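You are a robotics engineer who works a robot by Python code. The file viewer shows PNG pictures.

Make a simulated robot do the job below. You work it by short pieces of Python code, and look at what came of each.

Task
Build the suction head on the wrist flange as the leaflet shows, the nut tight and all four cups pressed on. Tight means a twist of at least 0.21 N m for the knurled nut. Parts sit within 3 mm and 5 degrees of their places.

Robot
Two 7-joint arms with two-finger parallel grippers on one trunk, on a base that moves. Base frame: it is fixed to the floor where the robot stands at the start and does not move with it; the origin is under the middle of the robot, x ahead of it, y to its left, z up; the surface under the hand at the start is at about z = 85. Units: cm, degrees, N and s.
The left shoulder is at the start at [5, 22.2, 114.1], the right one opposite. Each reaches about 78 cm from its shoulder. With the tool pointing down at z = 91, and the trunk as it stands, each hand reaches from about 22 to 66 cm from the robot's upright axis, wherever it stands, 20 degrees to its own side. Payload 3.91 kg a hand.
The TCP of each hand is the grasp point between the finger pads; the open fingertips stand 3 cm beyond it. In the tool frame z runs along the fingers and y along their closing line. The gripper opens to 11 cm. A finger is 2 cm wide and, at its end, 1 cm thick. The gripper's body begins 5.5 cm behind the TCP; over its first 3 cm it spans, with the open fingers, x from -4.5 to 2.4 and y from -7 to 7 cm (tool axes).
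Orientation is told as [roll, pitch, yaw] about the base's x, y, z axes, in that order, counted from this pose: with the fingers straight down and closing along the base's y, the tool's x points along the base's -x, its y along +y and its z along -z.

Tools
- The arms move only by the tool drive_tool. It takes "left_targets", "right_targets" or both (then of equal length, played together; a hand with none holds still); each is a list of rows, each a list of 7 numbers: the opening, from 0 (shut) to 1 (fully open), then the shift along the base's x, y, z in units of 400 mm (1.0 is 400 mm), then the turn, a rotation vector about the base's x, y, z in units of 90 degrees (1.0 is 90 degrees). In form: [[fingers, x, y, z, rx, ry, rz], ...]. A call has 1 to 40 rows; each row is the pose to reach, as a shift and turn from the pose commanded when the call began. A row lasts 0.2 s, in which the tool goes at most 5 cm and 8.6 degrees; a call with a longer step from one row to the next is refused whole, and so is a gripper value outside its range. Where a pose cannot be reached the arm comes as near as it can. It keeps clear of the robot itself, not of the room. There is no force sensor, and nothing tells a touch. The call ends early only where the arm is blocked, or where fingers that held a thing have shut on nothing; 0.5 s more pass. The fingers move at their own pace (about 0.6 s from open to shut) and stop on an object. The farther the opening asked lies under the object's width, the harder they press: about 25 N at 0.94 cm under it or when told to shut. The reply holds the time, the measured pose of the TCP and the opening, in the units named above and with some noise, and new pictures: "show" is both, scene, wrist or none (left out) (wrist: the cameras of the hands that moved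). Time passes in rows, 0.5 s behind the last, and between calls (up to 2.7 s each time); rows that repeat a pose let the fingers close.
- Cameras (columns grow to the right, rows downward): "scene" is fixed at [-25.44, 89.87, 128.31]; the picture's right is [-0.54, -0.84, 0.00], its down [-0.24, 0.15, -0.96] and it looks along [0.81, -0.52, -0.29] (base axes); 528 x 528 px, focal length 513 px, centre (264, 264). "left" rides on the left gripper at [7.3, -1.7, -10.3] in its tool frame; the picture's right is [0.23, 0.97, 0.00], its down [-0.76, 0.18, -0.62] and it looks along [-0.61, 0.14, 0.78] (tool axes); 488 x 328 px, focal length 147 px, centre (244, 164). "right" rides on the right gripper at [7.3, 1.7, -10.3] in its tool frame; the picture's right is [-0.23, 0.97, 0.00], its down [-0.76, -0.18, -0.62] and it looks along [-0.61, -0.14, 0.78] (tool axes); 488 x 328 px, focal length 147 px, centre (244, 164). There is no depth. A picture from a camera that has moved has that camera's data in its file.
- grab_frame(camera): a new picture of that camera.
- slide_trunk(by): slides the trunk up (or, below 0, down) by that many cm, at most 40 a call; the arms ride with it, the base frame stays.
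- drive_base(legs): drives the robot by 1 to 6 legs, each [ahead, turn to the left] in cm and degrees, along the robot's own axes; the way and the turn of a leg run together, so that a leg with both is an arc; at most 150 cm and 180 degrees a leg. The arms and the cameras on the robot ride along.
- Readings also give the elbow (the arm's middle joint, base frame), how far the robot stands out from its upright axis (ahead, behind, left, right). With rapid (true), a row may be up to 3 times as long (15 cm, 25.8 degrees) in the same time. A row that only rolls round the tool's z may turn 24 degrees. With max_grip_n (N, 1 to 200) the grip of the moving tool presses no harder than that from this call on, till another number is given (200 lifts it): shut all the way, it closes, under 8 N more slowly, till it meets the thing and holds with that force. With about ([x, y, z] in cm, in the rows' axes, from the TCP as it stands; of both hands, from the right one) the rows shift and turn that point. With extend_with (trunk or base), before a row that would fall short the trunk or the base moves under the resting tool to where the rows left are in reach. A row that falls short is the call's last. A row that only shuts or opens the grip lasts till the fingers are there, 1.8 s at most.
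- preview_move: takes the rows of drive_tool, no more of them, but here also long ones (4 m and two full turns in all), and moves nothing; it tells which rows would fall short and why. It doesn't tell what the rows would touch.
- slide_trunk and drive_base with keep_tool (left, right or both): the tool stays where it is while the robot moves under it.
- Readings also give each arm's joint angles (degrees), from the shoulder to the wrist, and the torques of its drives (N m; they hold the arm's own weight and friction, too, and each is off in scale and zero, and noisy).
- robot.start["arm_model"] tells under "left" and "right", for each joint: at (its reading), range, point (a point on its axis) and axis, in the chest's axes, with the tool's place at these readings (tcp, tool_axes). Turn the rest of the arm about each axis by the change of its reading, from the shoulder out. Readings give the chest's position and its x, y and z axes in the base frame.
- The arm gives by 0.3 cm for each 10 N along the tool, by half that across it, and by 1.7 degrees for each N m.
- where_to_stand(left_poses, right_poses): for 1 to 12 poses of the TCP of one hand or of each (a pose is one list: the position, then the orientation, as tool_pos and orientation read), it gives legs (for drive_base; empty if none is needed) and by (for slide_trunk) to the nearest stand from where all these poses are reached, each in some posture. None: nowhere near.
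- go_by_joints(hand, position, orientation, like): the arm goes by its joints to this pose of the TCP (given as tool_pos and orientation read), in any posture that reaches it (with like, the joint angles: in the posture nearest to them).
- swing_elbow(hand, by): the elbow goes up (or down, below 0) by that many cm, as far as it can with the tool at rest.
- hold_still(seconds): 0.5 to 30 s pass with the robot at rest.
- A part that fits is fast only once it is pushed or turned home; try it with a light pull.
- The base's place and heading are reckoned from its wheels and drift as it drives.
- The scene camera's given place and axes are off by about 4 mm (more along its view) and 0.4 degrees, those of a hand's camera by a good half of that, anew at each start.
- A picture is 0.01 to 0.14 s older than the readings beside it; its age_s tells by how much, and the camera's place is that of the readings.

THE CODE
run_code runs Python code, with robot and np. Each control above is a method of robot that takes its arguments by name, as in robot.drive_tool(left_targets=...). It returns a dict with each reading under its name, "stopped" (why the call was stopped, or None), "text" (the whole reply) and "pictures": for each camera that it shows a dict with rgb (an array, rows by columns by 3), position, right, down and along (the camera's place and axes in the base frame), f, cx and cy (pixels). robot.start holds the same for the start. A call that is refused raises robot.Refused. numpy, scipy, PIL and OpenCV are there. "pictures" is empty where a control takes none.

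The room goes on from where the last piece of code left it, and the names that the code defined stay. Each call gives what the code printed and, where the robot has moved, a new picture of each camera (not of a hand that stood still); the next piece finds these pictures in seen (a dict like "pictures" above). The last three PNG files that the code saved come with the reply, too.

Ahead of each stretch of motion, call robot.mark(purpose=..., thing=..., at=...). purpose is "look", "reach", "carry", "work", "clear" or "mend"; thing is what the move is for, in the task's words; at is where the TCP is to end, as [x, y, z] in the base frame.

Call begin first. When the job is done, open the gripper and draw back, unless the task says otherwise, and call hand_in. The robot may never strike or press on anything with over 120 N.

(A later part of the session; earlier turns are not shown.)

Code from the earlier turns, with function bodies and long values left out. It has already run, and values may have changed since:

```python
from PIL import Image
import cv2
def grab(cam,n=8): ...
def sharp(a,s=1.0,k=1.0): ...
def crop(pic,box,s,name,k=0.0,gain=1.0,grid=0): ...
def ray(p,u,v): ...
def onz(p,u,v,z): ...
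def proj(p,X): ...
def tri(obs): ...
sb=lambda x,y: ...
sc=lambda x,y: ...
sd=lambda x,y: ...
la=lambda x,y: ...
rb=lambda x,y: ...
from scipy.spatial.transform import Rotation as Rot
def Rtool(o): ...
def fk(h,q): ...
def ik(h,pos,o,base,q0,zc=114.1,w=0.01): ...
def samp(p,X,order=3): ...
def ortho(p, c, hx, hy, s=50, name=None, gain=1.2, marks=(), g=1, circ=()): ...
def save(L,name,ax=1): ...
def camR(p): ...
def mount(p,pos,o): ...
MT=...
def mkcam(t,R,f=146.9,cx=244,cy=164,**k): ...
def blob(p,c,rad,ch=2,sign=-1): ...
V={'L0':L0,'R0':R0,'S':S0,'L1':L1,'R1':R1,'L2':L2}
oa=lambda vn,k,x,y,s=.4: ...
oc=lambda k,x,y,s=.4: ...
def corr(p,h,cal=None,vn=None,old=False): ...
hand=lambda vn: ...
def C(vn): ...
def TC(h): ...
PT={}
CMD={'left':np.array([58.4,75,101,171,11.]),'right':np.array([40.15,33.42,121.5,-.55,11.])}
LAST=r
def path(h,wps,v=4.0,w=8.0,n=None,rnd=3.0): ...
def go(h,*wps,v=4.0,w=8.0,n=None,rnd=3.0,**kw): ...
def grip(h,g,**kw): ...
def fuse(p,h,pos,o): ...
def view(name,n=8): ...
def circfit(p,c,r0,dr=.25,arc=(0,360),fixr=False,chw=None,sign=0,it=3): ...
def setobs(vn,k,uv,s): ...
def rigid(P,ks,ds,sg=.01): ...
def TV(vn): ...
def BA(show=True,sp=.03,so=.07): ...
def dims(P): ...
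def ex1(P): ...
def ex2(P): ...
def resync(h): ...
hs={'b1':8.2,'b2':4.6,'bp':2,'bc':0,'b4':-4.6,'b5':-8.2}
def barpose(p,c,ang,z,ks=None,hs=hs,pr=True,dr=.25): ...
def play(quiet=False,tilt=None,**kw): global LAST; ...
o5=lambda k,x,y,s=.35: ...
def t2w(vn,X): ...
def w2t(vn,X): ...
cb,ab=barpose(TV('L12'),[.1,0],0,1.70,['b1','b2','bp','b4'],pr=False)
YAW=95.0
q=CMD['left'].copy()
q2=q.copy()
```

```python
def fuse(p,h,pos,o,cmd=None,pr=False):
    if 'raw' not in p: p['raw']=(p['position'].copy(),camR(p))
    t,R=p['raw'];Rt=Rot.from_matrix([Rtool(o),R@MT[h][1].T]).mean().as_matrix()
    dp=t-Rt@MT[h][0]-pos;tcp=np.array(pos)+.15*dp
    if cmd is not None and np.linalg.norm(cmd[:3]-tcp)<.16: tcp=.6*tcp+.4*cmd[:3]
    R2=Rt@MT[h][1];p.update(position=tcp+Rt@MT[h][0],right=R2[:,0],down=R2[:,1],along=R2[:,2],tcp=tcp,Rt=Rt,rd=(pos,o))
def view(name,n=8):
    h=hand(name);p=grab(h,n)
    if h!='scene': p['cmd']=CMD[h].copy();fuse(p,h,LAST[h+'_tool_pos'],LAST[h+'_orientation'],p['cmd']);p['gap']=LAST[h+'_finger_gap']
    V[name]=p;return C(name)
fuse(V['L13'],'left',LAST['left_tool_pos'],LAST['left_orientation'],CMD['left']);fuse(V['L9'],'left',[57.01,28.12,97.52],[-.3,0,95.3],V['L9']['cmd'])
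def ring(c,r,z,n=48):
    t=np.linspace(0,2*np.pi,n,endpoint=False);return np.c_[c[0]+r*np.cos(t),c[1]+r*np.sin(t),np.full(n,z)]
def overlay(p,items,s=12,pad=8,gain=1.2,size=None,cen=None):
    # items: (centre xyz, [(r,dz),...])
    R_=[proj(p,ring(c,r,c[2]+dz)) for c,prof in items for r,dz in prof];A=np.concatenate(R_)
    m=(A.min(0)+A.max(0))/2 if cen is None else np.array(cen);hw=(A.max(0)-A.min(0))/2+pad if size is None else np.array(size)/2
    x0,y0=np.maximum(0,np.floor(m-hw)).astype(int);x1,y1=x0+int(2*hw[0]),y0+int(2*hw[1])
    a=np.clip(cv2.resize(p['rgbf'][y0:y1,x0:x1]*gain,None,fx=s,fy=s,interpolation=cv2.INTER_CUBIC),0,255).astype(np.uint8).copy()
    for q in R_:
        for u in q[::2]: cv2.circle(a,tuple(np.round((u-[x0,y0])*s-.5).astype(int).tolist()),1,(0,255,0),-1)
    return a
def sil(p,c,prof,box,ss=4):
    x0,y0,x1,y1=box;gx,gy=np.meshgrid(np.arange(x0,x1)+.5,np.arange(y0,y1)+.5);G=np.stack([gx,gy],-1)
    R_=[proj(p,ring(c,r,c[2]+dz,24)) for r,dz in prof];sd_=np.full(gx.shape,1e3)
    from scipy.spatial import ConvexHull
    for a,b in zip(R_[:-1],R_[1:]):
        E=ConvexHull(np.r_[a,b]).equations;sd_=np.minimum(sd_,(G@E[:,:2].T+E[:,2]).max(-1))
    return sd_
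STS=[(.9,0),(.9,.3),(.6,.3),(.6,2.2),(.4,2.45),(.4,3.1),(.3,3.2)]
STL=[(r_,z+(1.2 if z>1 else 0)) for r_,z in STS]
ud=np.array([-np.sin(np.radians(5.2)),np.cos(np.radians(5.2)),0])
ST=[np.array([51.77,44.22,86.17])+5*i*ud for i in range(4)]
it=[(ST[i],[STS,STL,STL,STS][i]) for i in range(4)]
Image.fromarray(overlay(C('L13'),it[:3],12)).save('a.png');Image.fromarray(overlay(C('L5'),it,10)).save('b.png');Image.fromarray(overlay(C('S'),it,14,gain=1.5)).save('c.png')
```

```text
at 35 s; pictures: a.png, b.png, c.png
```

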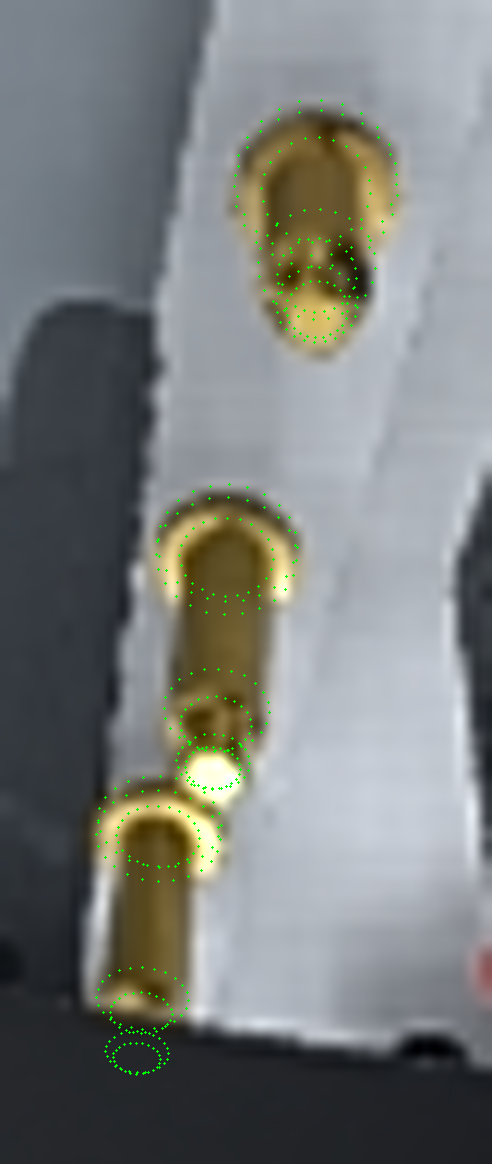

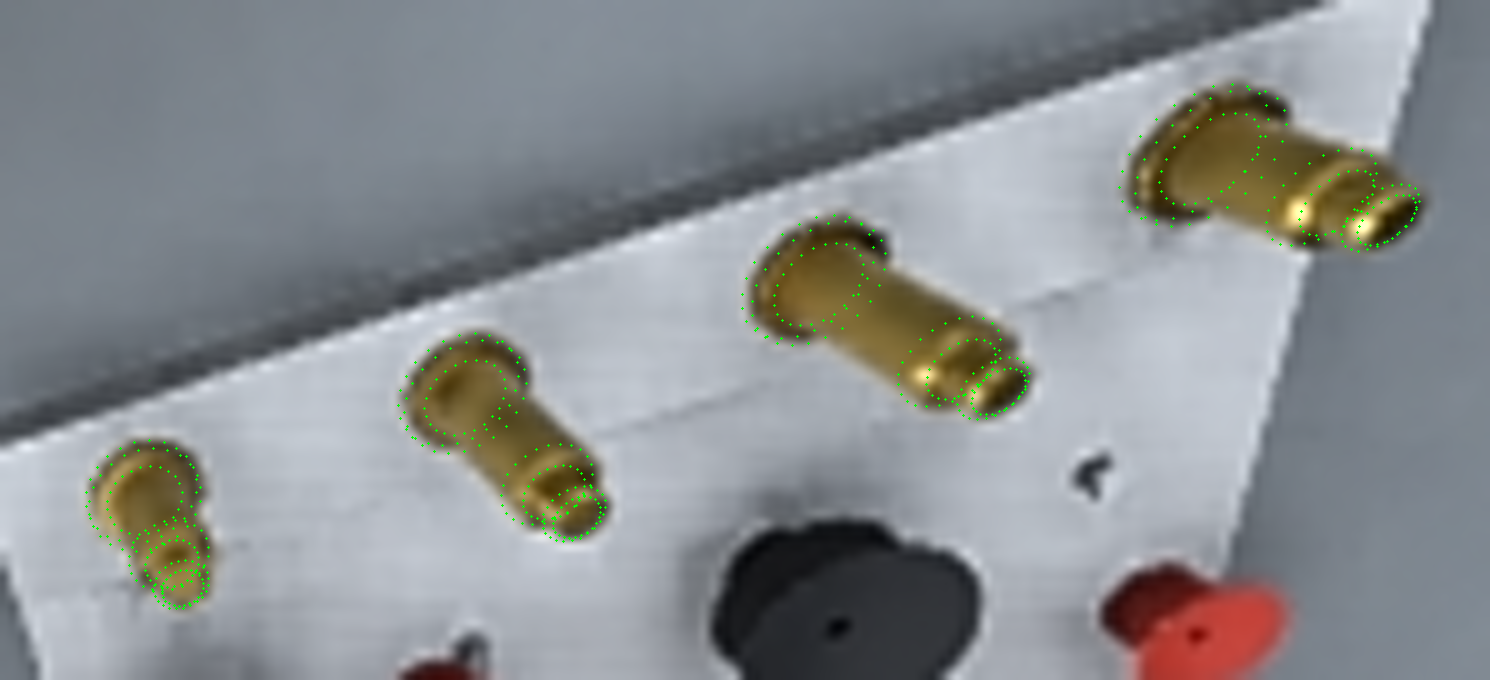

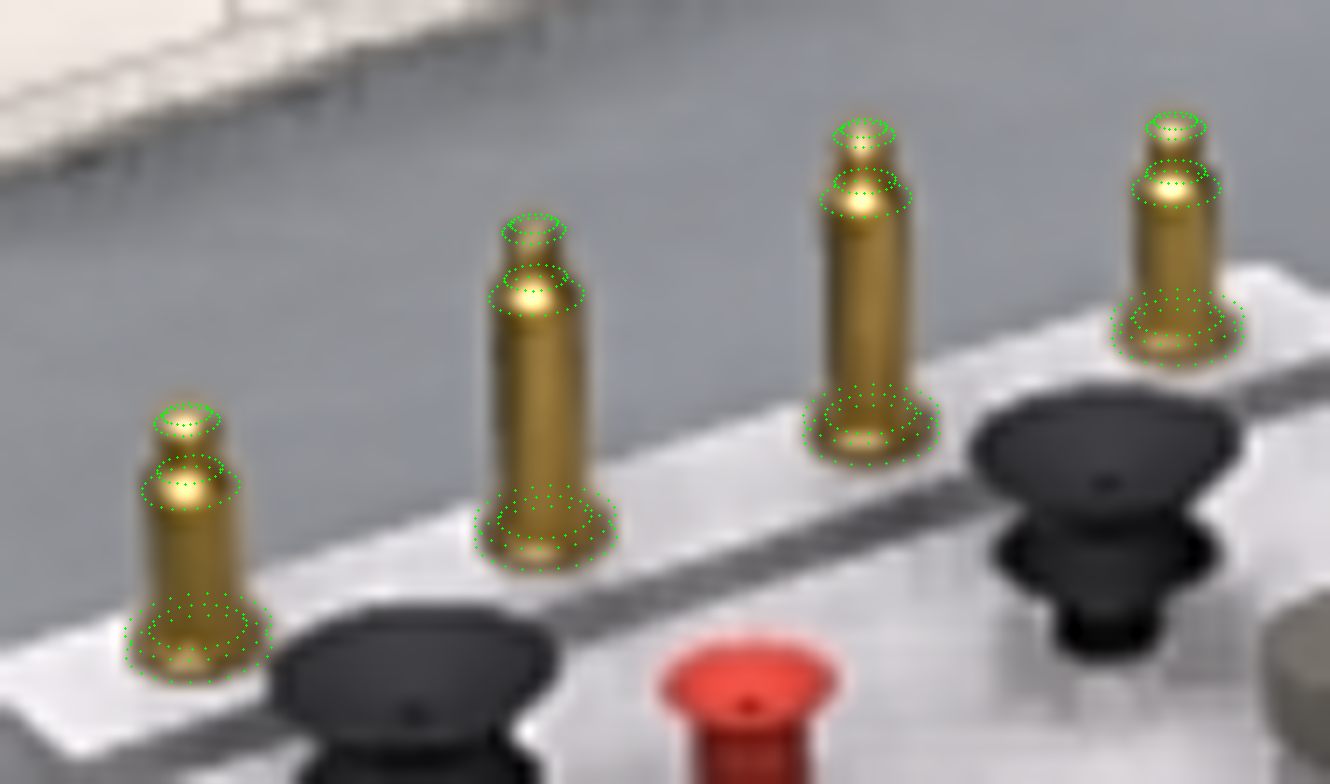

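```python
ST=[np.array([51.77,44.27,86.17])+5*i*ud for i in range(4)]
BC=np.array([50.16,23.48,91.25]);ub=np.array([np.cos(np.radians(-85.05)),np.sin(np.radians(-85.05)),0])
HP={k:BC+ub*d for k,d in hs.items()}
def mark(p,t,at): robot.mark(purpose=p,thing=t,at=[round(float(x),2) for x in at])
def down_grip(h,wps,v=2.0,g=0,**kw):
    p=path(h,wps,v);q=p[-1].copy();q[4]=g
    return play(**{h:np.r_[p,[p[-1],q,q]]},**kw)
s=ST[0];t=HP['b1']
down_grip('left',[[s[0]+.02,s[1],89.8,YAW,2.6]])
view('L14')
mark("carry","first short brass stem into the bar's outer right hole",[t[0],t[1],94.9])
go('left',[None,None,99.6],[t[0]+.4,t[1]+4,99.6],[t[0],t[1],97.9],v=3.2,rnd=4)
view('L15');view('S10')
zs=89.8-86.17
tprof=lambda prof:[(r_,-z) for r_,z in prof]
save([overlay(TV(n),[([0,0,zs],tprof(STS))],12,size=(60,70),gain=1.5) for n in('L14','L15')],'a.png')
ortho(C('L15'),[50.5,20,91.25],4,9,70,'b.png',circ=[(*HP[k][:2],.55) for k in HP])
```

```text
left cmd [51.79 44.27 89.8  95.    0.  ] err [-0.06 -0.02 -0.03] o [-0.2, -0.3, 95.0] gap 1.06 tq [10.67, 0.77, 6.02, 0.36, 0.12, 0.08, -0.04] q7 -25.6 zc 114.08
left cmd [50.87 15.31 97.9  95.    0.  ] err [-0.1   0.05 -0.02] o [-0.2, -0.3, 95.0] gap 1.06 tq [12.1, 2.15, 5.47, -0.31, 0.04, -0.04, 0.0] q7 -11.8 zc 114.0
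at 40 s; pictures: scene, left, a.png, b.png
```

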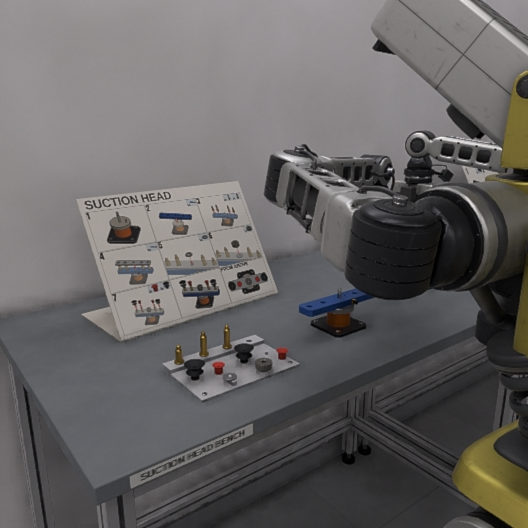

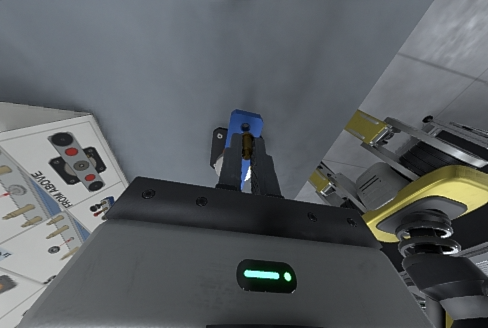

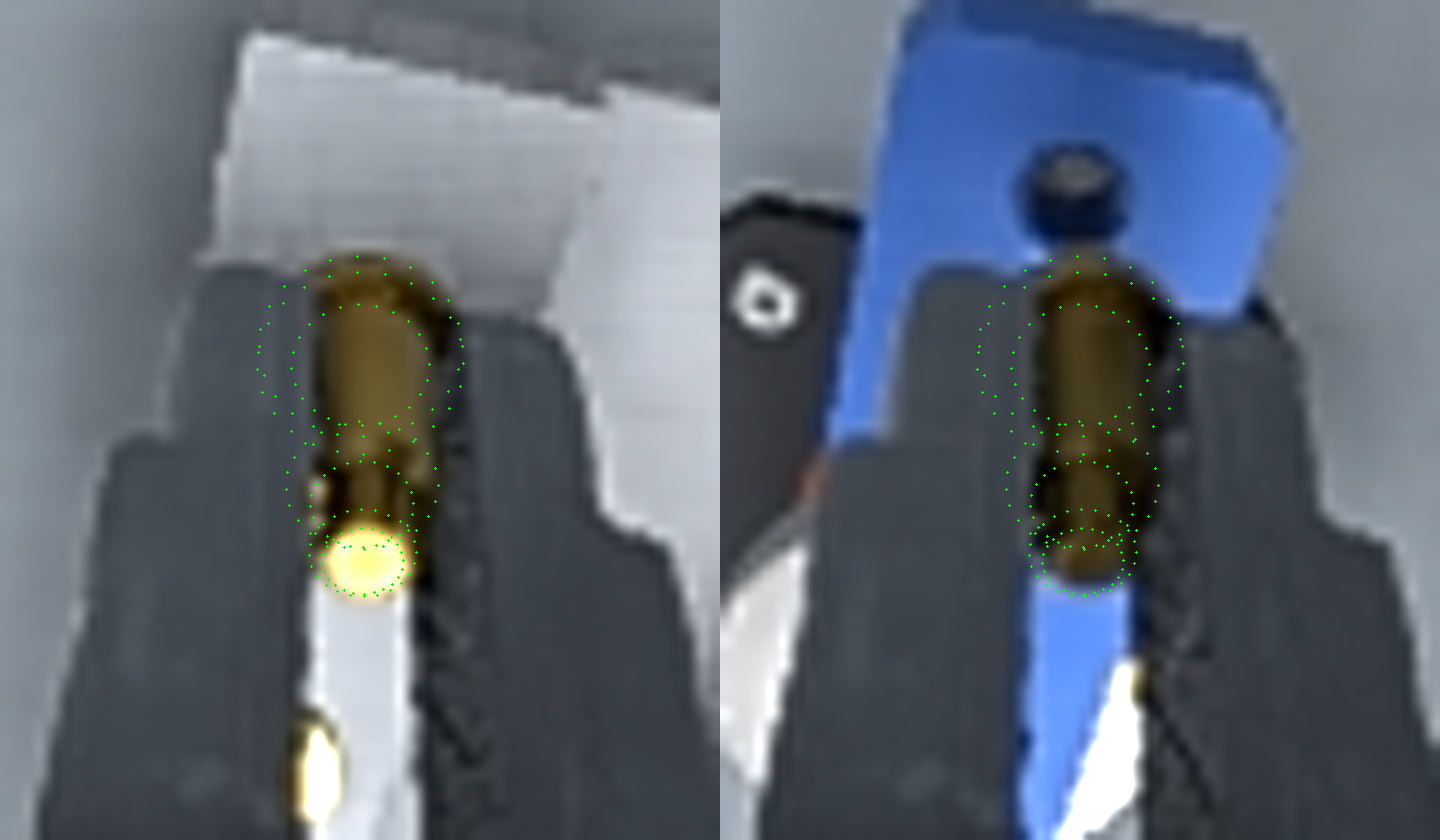

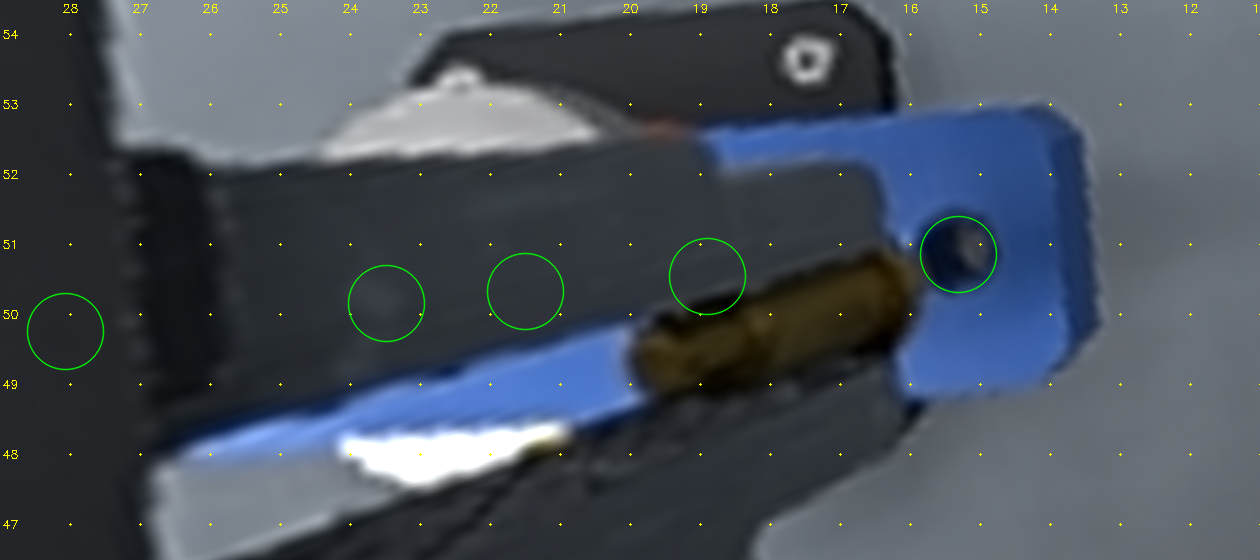

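```python
c,rr,e=circfit(C('L15'),HP['b1'],.55,.2,arc=(130,410),chw=[0,0,1],sign=1);print(c,rr,e)
print(t2w('L15',[0,0.02,4.6]))
save([crop(V[n],(234,120,262,172),20,'a.png',0,2.5,5) for n in('L14','L15')],'a.png')
tc=TC('left')
for nm_,r_,z in (('collar bot',.9,zs),('collar top',.9,zs-.3),('body',.6,zs-.3),('spig1.0',.5,zs+1),('spig1.3',.5,zs+1.3),('top',.3,zs-3.2),('top2',.4,zs-3.1)):
    q=proj(tc,ring([0,0],r_,z));print(nm_,q.min(0),q.max(0))
```

```text
[50.901 15.293 91.25 ] 0.5676595435171257 0.008643366341189673
[50.81  15.354 93.295]
collar bot [237.578 132.366] [254.512 147.365]
collar top [237.466 133.71 ] [254.659 148.837]
body [240.324 136.387] [251.786 146.465]
spig1.0 [241.503 131.589] [250.46  139.684]
spig1.3 [241.551 130.38 ] [250.382 138.407]
top [242.888 155.072] [249.614 160.52 ]
top2 [241.787 153.488] [250.702 160.735]
at 40 s; pictures: a.png
```

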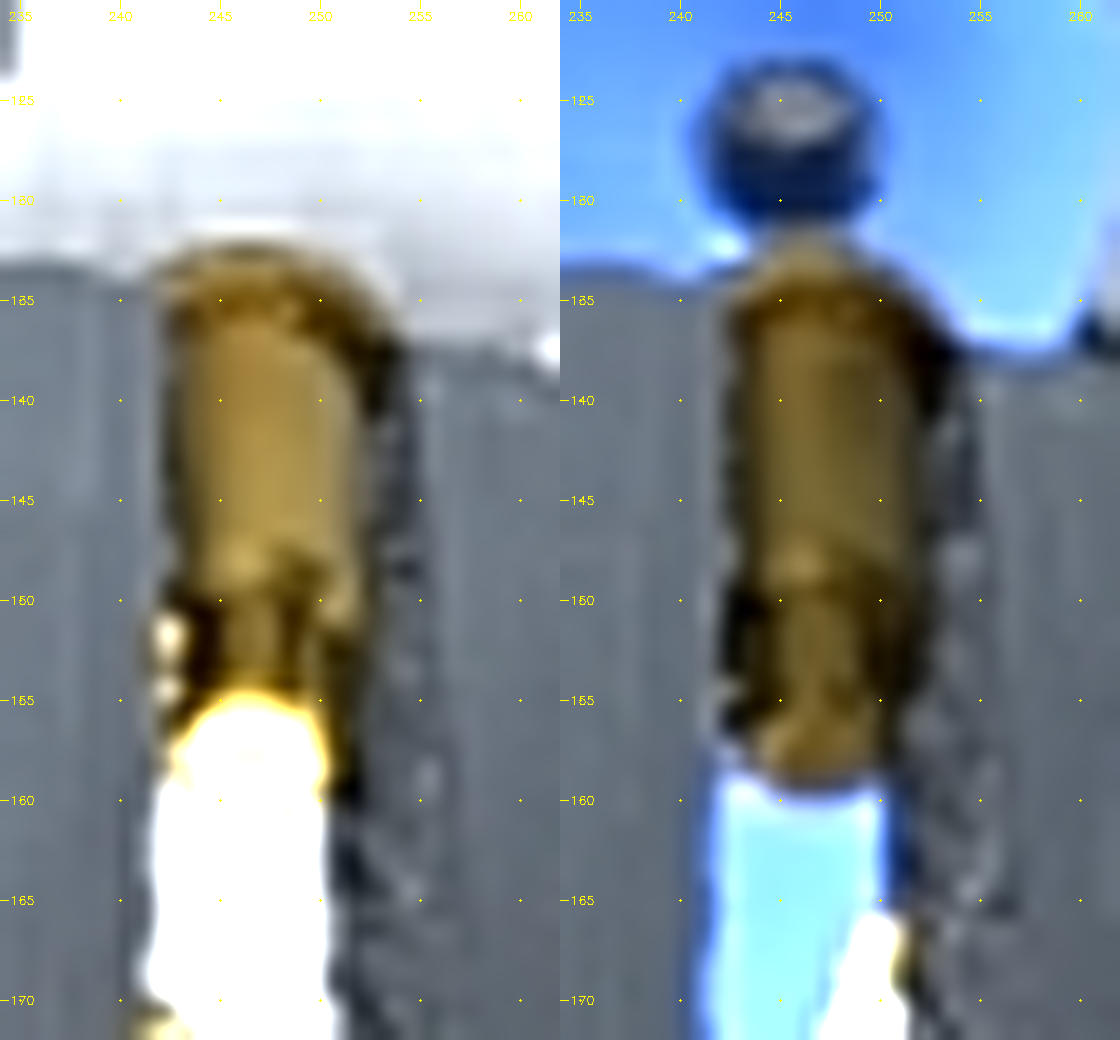

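```python
x,y=CMD['left'][:2]+[.09,-.06]
go('left',[x,y,96.6],[x,y,94.85],v=.7,rnd=.3)
view('L16');view('S11')
save([overlay(TV(n),[([0,0,zs],tprof(STS))],12,size=(60,70),gain=1.5) for n in('L15','L16')],'a.png')
ortho(C('L16'),[50.5,20,91.25],4,9,70,'b.png',circ=[(*HP['b1'][:2],.9)])
save([crop(V[n],(285,270,385,340),7,'c.png',.4,1.5,10) for n in('S10','S11')],'c.png')
```

```text
left cmd [50.96 15.25 94.85 95.    0.  ] err [0.12 0.11 0.17] o [-0.2, -0.3, 95.0] gap 1.06 tq [10.51, 1.17, 4.65, -0.42, 0.06, -0.2, -0.06] q7 -12.0 zc 114.0
at 42 s; pictures: scene, left, a.png, b.png, c.png
```

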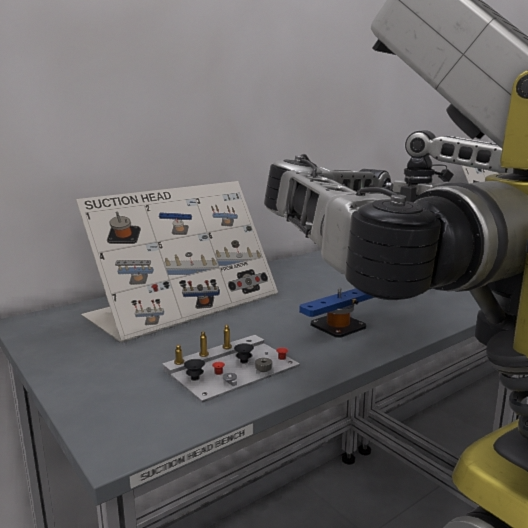

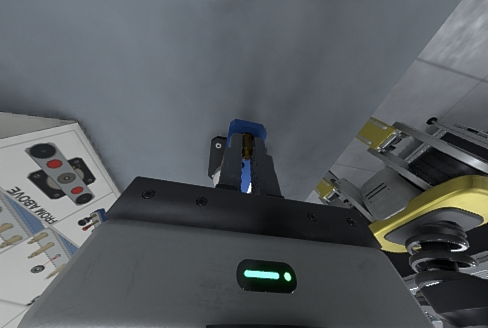

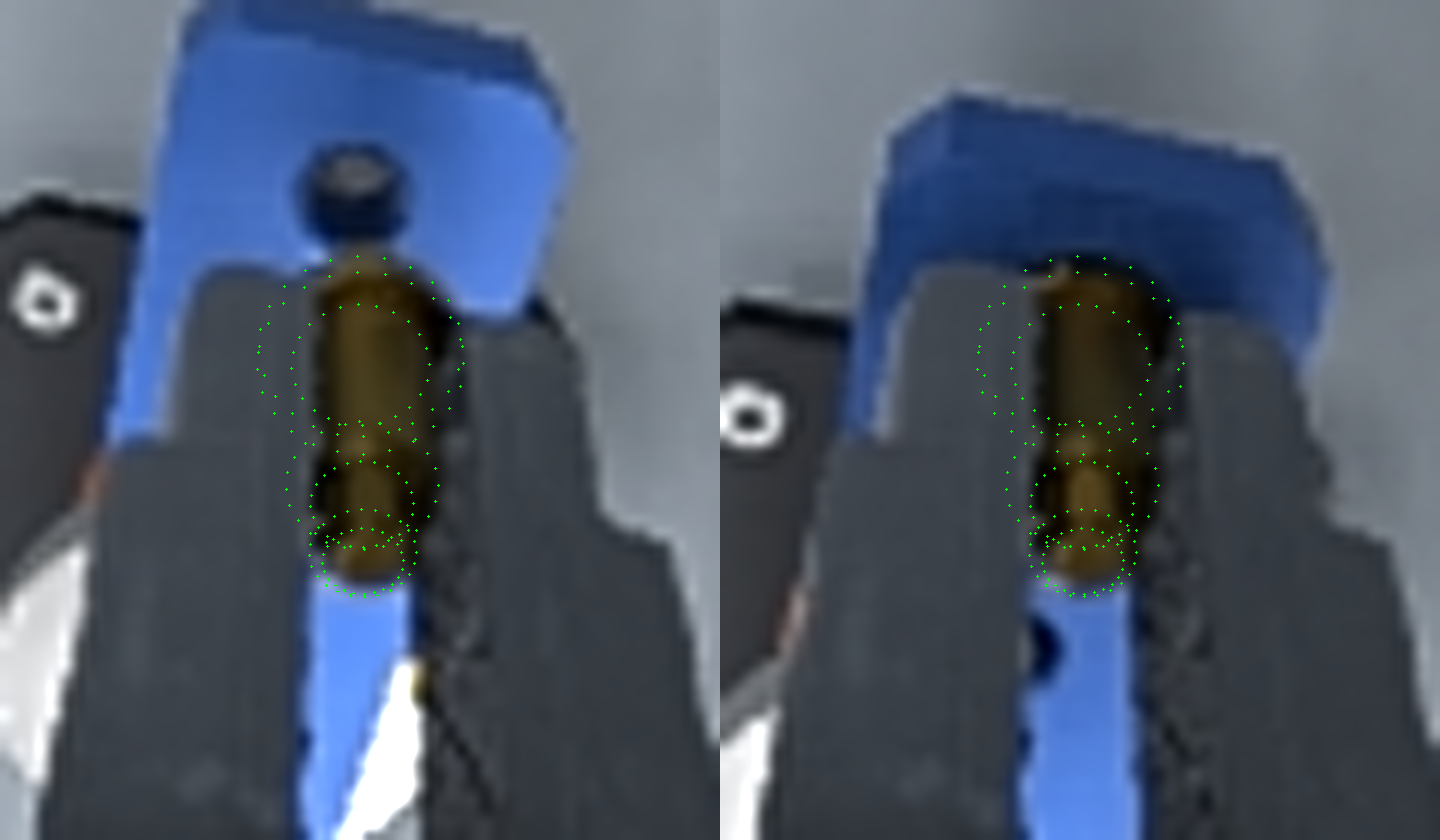

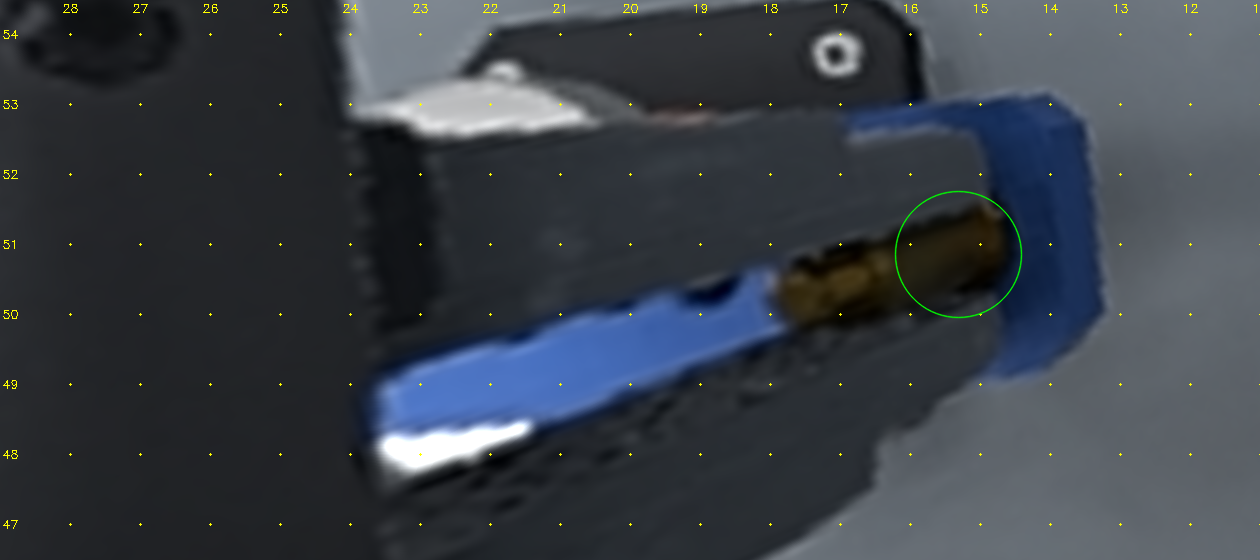

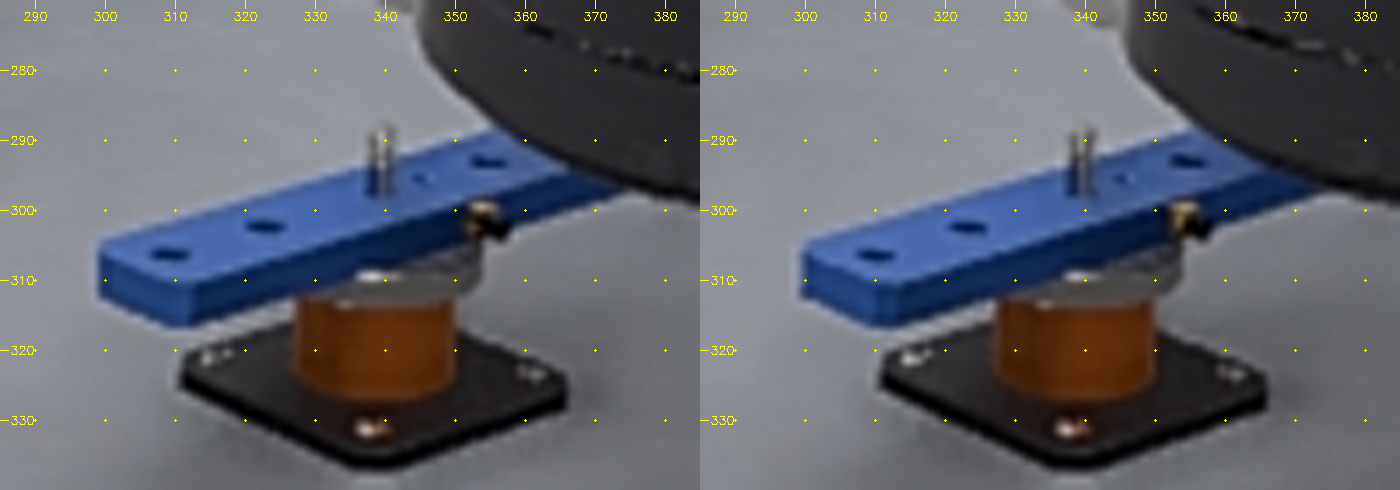

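```python
def release_to(h,gap,wps,v=3.8,rnd=2.5,final=None,dz=0.,**kw):
    q=CMD[h].copy();q[4]=gap;q[2]+=dz;c0=CMD[h].copy();CMD[h]=q.copy()
    try: p=path(h,wps,v,rnd=rnd)
    finally: CMD[h]=c0
    rows=np.r_[[q,q,q],p]
    return play(**{h:rows},**kw)
def fetch_stem(i,k,name,zup,tag):
    s=ST[i];t=HP[k]
    mark("reach",name,[s[0],s[1],89.8])
    release_to('left',2.6,[[None,None,zup],[s[0]+.02,s[1]-5,zup-.5],[s[0]+.02,s[1],95.5],[s[0]+.02,s[1],89.8]])
    grip('left',0);view('L'+tag+'a')
    mark("carry",name+" into its hole in the bar",[t[0],t[1],94.95])
    go('left',[None,None,99.6],[t[0]+.2,t[1]+2.5,99.6],[t[0]+.04,t[1]-.03,98.0],v=3.2,rnd=4)
    view('L'+tag+'b');view('S'+tag)
    prof=[STS,STL,STL,STS][i]
    save([overlay(TV(n),[([0,0,zs],tprof(prof))],12,size=(60,70),gain=1.8) for n in('L'+tag+'a','L'+tag+'b')],'a.png')
    p=C('L'+tag+'b');ortho(p,[50.3,t[1]-1,91.3],4,9,70,'b.png',circ=[(*HP[k][:2],.55) for k in HP])
    c,rr,e=circfit(p,[t[0],t[1],91.3],.55,.25,arc=(130,410),chw=[0,0,1],sign=1);w=t2w('L'+tag+'b',[0,0.02,4.6]);print('hole',c,rr,e,'stem',w,'diff',(c-w)[:2]);return (c-w)[:2]
dd=fetch_stem(1,'b2','first long brass stem',99,'17')
```

```text
left cmd [51.34 49.25 89.8  95.    2.6 ] err [-0.03  0.07 -0.08] o [-0.2, -0.3, 95.0] gap 2.57 tq [10.7, 0.94, 6.06, 0.6, 0.16, 0.06, -0.04] q7 -31.6 zc 114.37
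left cmd [51.34 49.25 89.8  95.    0.  ] err [-0.02  0.08 -0.05] o [-0.2, -0.3, 95.0] gap 1.12 tq [9.93, 0.45, 5.97, 0.23, 0.12, 0.08, -0.03] q7 -31.6 zc 114.37
left cmd [50.6  18.87 98.   95.    0.  ] err [ 0.   -0.07  0.11] o [-0.6, -0.2, 95.0] gap 1.12 tq [11.76, 1.45, 5.94, -0.71, 0.04, -0.05, -0.1] q7 -10.0 zc 114.02
hole [50.573 18.861 91.3  ] 0.557876600188827 0.006613705395312142 stem [50.623 18.861 93.447] diff [-0.05   0.001]
at 50 s; pictures: scene, left, a.png, b.png
```

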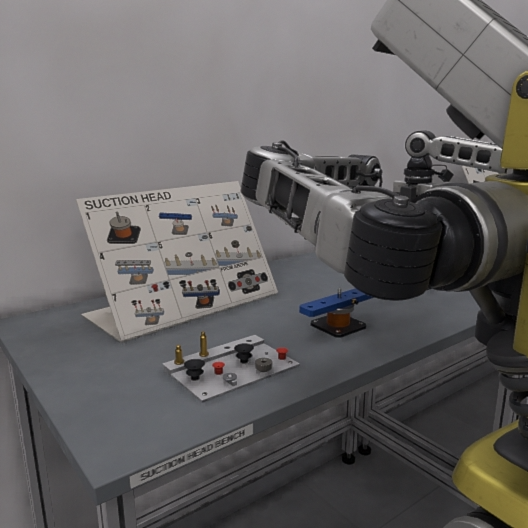

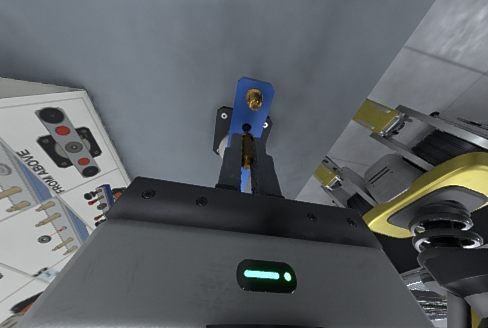

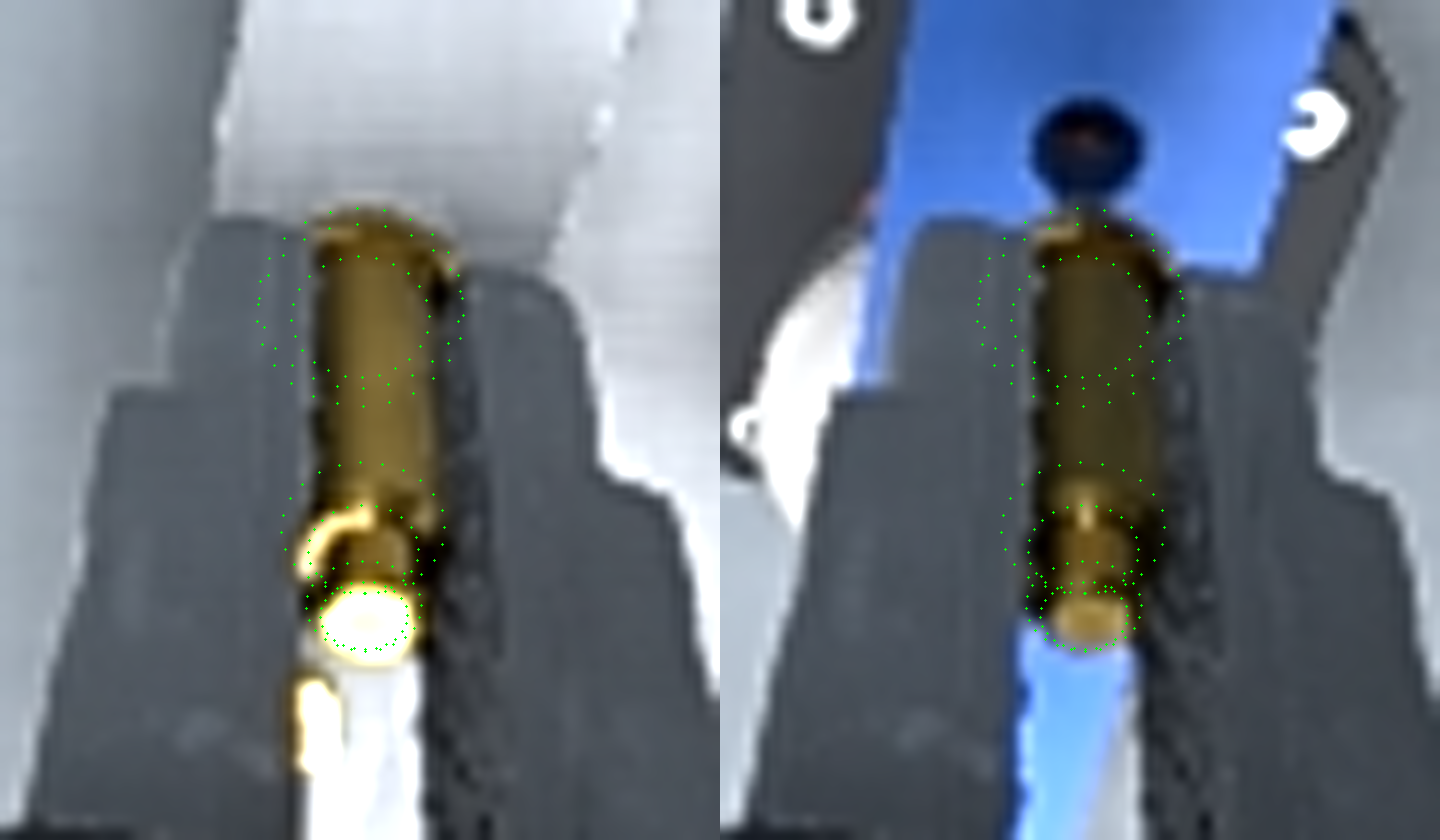

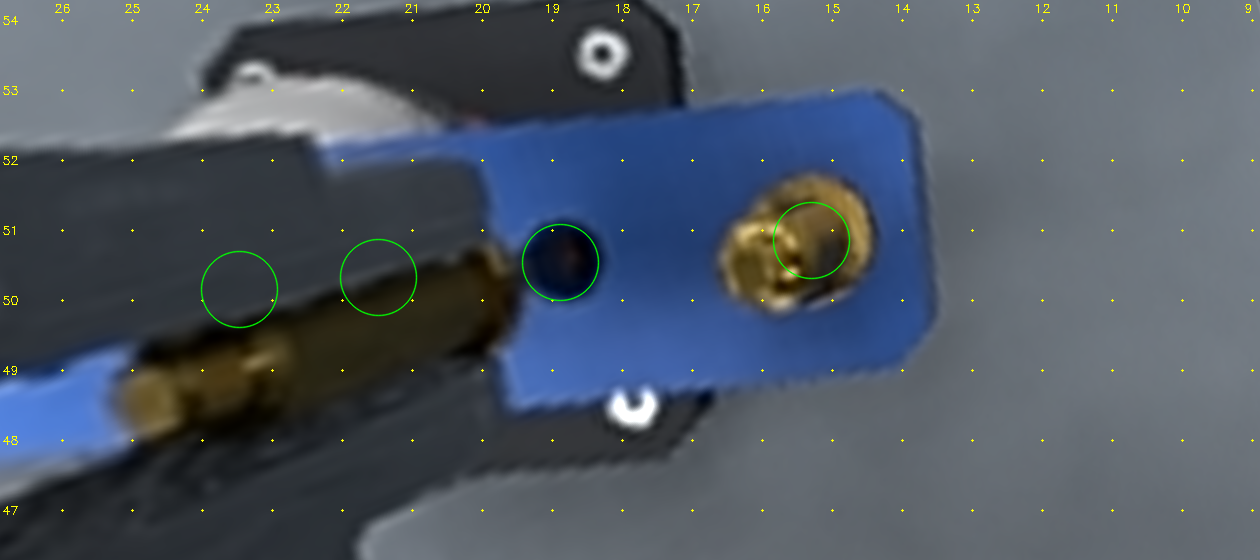

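```python
def seat_stem(dd,tag,prof):
    x,y=CMD['left'][:2]+dd
    go('left',[x,y,96.6],[x,y,94.92],v=.8,rnd=.3)
    view('L'+tag+'c');view('S'+tag+'c')
    save([overlay(TV(n),[([0,0,zs],tprof(prof))],10,size=(60,90),gain=1.5) for n in('L'+tag+'b','L'+tag+'c')],'a.png')
    save([crop(V[n],(285,265,385,335),7,'c.png',.4,1.5,10) for n in('S'+tag,'S'+tag+'c')],'c.png')
seat_stem([-.03,0],'17',STL)
```

```text
left cmd [50.57 18.87 94.92 95.    0.  ] err [0.06 0.06 0.02] o [-0.5, -0.2, 95.0] gap 1.12 tq [11.91, 1.23, 5.79, -0.45, -0.04, -0.02, -0.01] q7 -9.4 zc 114.02
at 51 s; pictures: scene, left, a.png, c.png
```

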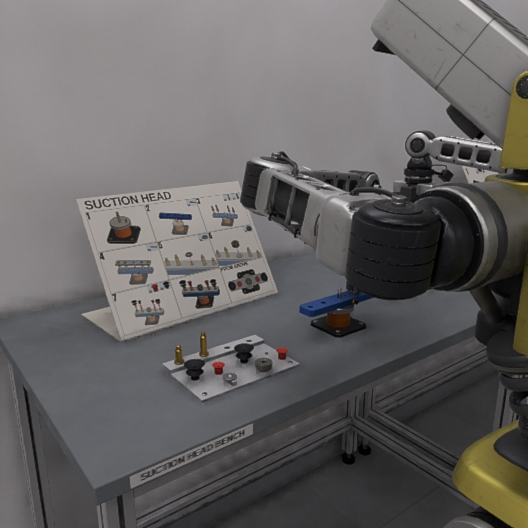

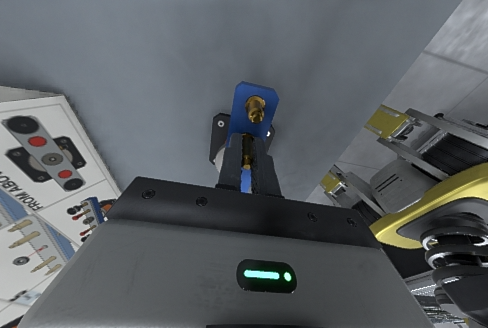

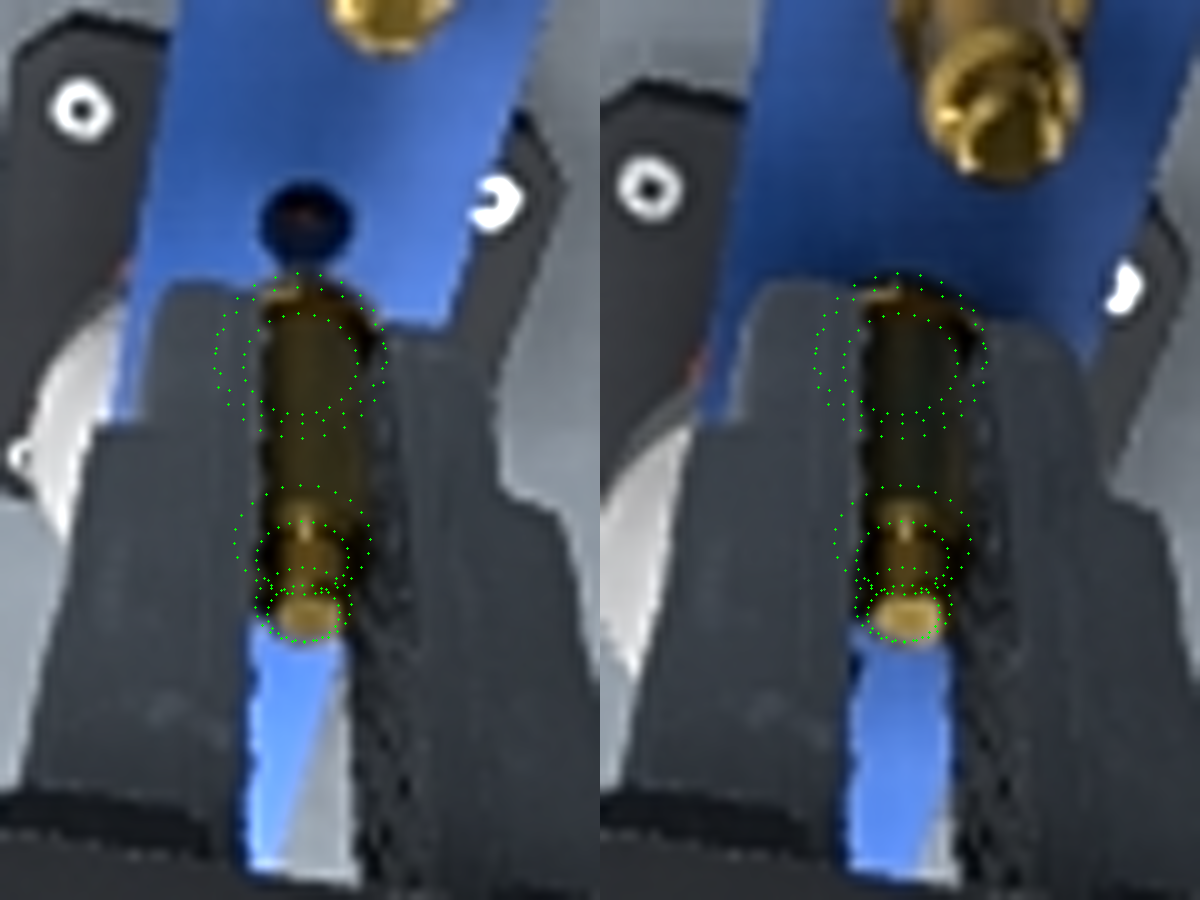

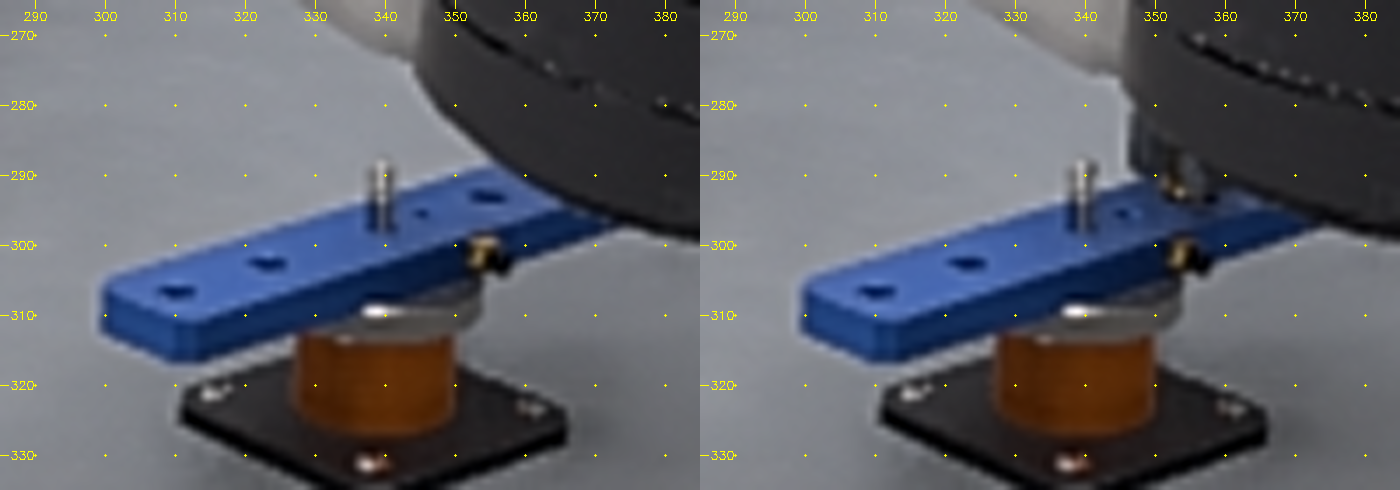

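```python
dd=fetch_stem(2,'b4','second long brass stem',100,'18')
```

```text
left cmd [50.88 54.23 89.8  95.    2.6 ] err [0.13 0.03 0.1 ] o [-0.5, -0.3, 95.0] gap 2.6 tq [9.41, 0.61, 6.03, 0.47, -0.01, -0.04, 0.01] q7 -38.6 zc 114.0
left cmd [50.88 54.23 89.8  95.    0.  ] err [0.13 0.04 0.09] o [-0.5, -0.3, 95.0] gap 1.1 tq [9.54, -0.12, 6.03, 0.07, 0.07, 0.03, -0.01] q7 -38.6 zc 114.0
left cmd [49.8  28.03 98.   95.    0.  ] err [0.07 0.02 0.13] o [-0.5, -0.3, 95.0] gap 1.1 tq [11.39, 0.76, 6.32, -0.73, 0.05, -0.04, -0.07] q7 -9.3 zc 113.95
hole [49.702 27.94  91.3  ] 0.5847008792555614 0.016267859608097124 stem [49.853 28.069 93.449] diff [-0.151 -0.13 ]
at 59 s; pictures: scene, left, a.png, b.png
```

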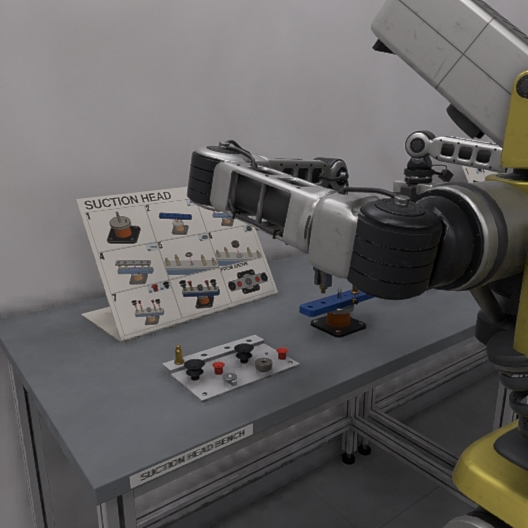

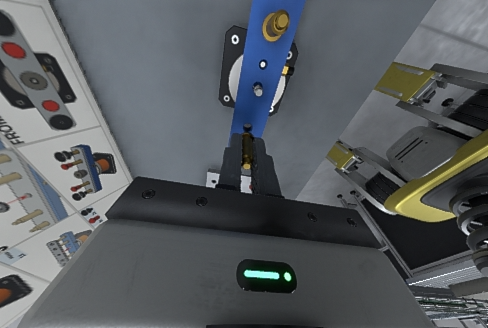

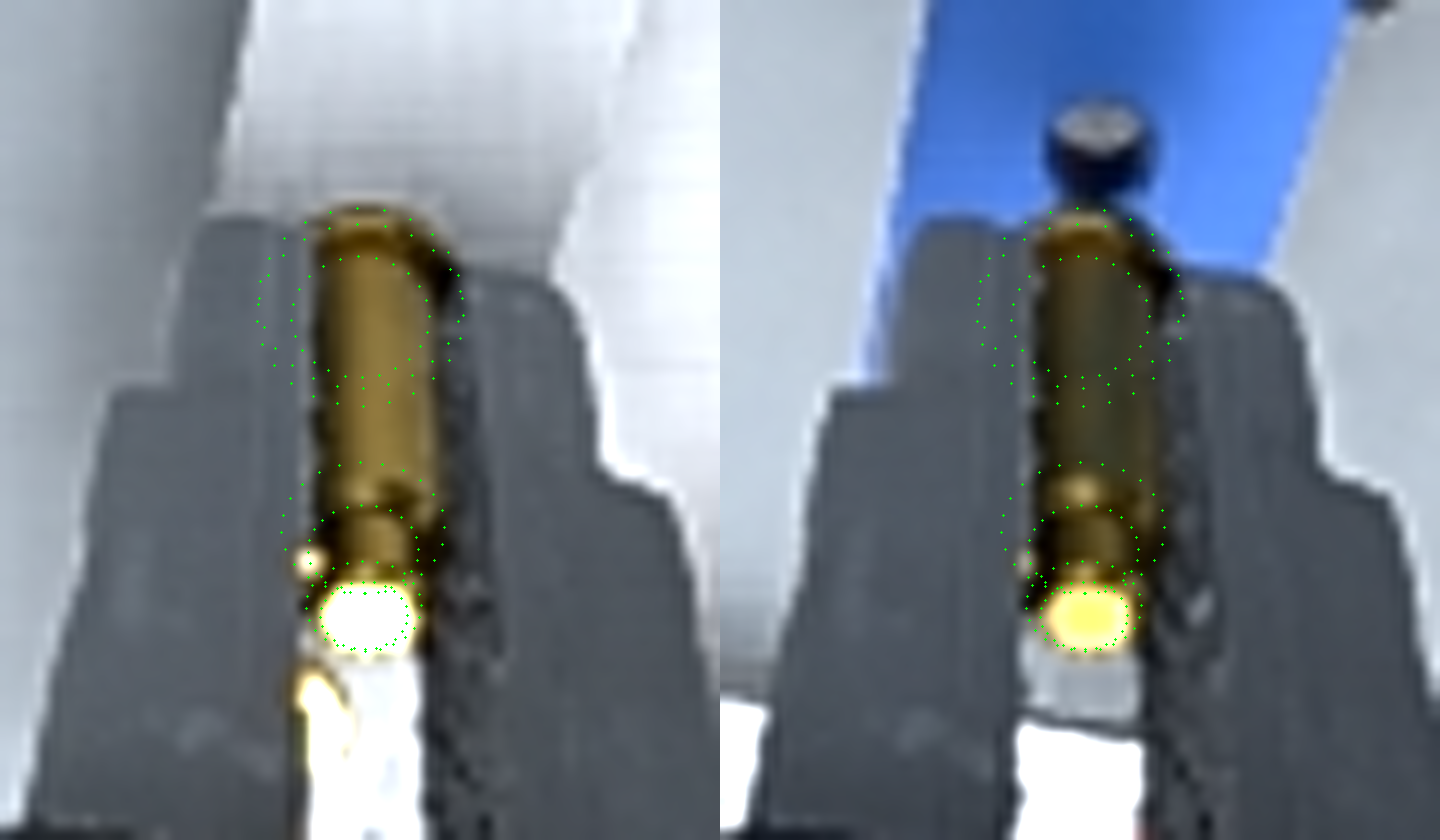

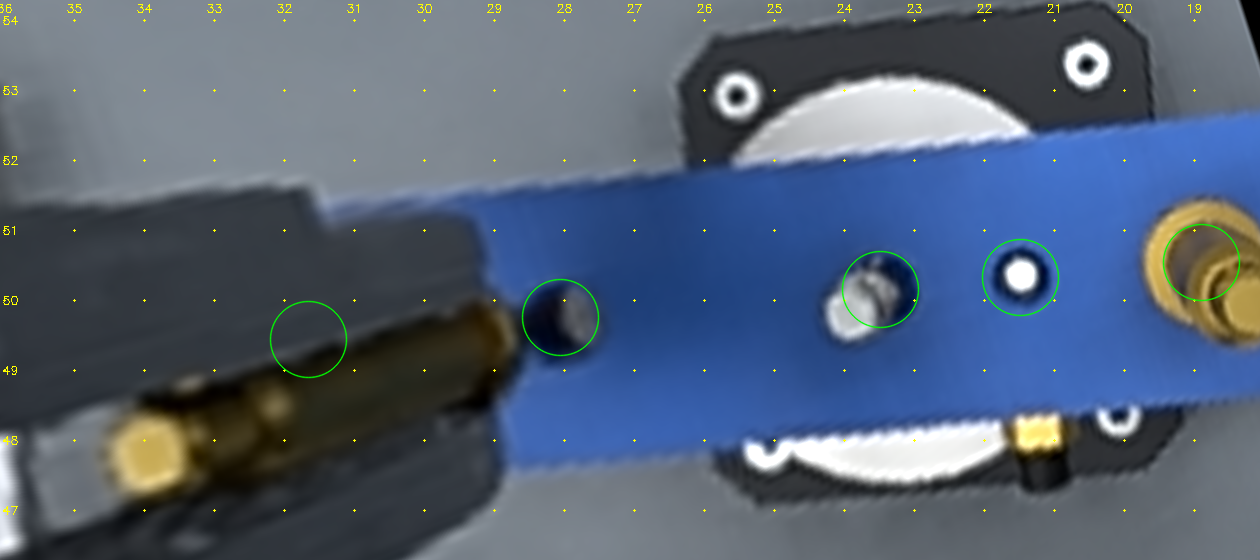

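```python
seat_stem([-.12,-.08],'18',STL)
```

```text
left cmd [49.68 27.95 94.92 95.    0.  ] err [0.06 0.11 0.05] o [-0.5, -0.4, 95.2] gap 1.1 tq [10.78, 0.03, 5.62, 0.52, 0.22, -0.64, -0.02] q7 -8.5 zc 113.96
at 61 s; pictures: scene, left, a.png, c.png
```

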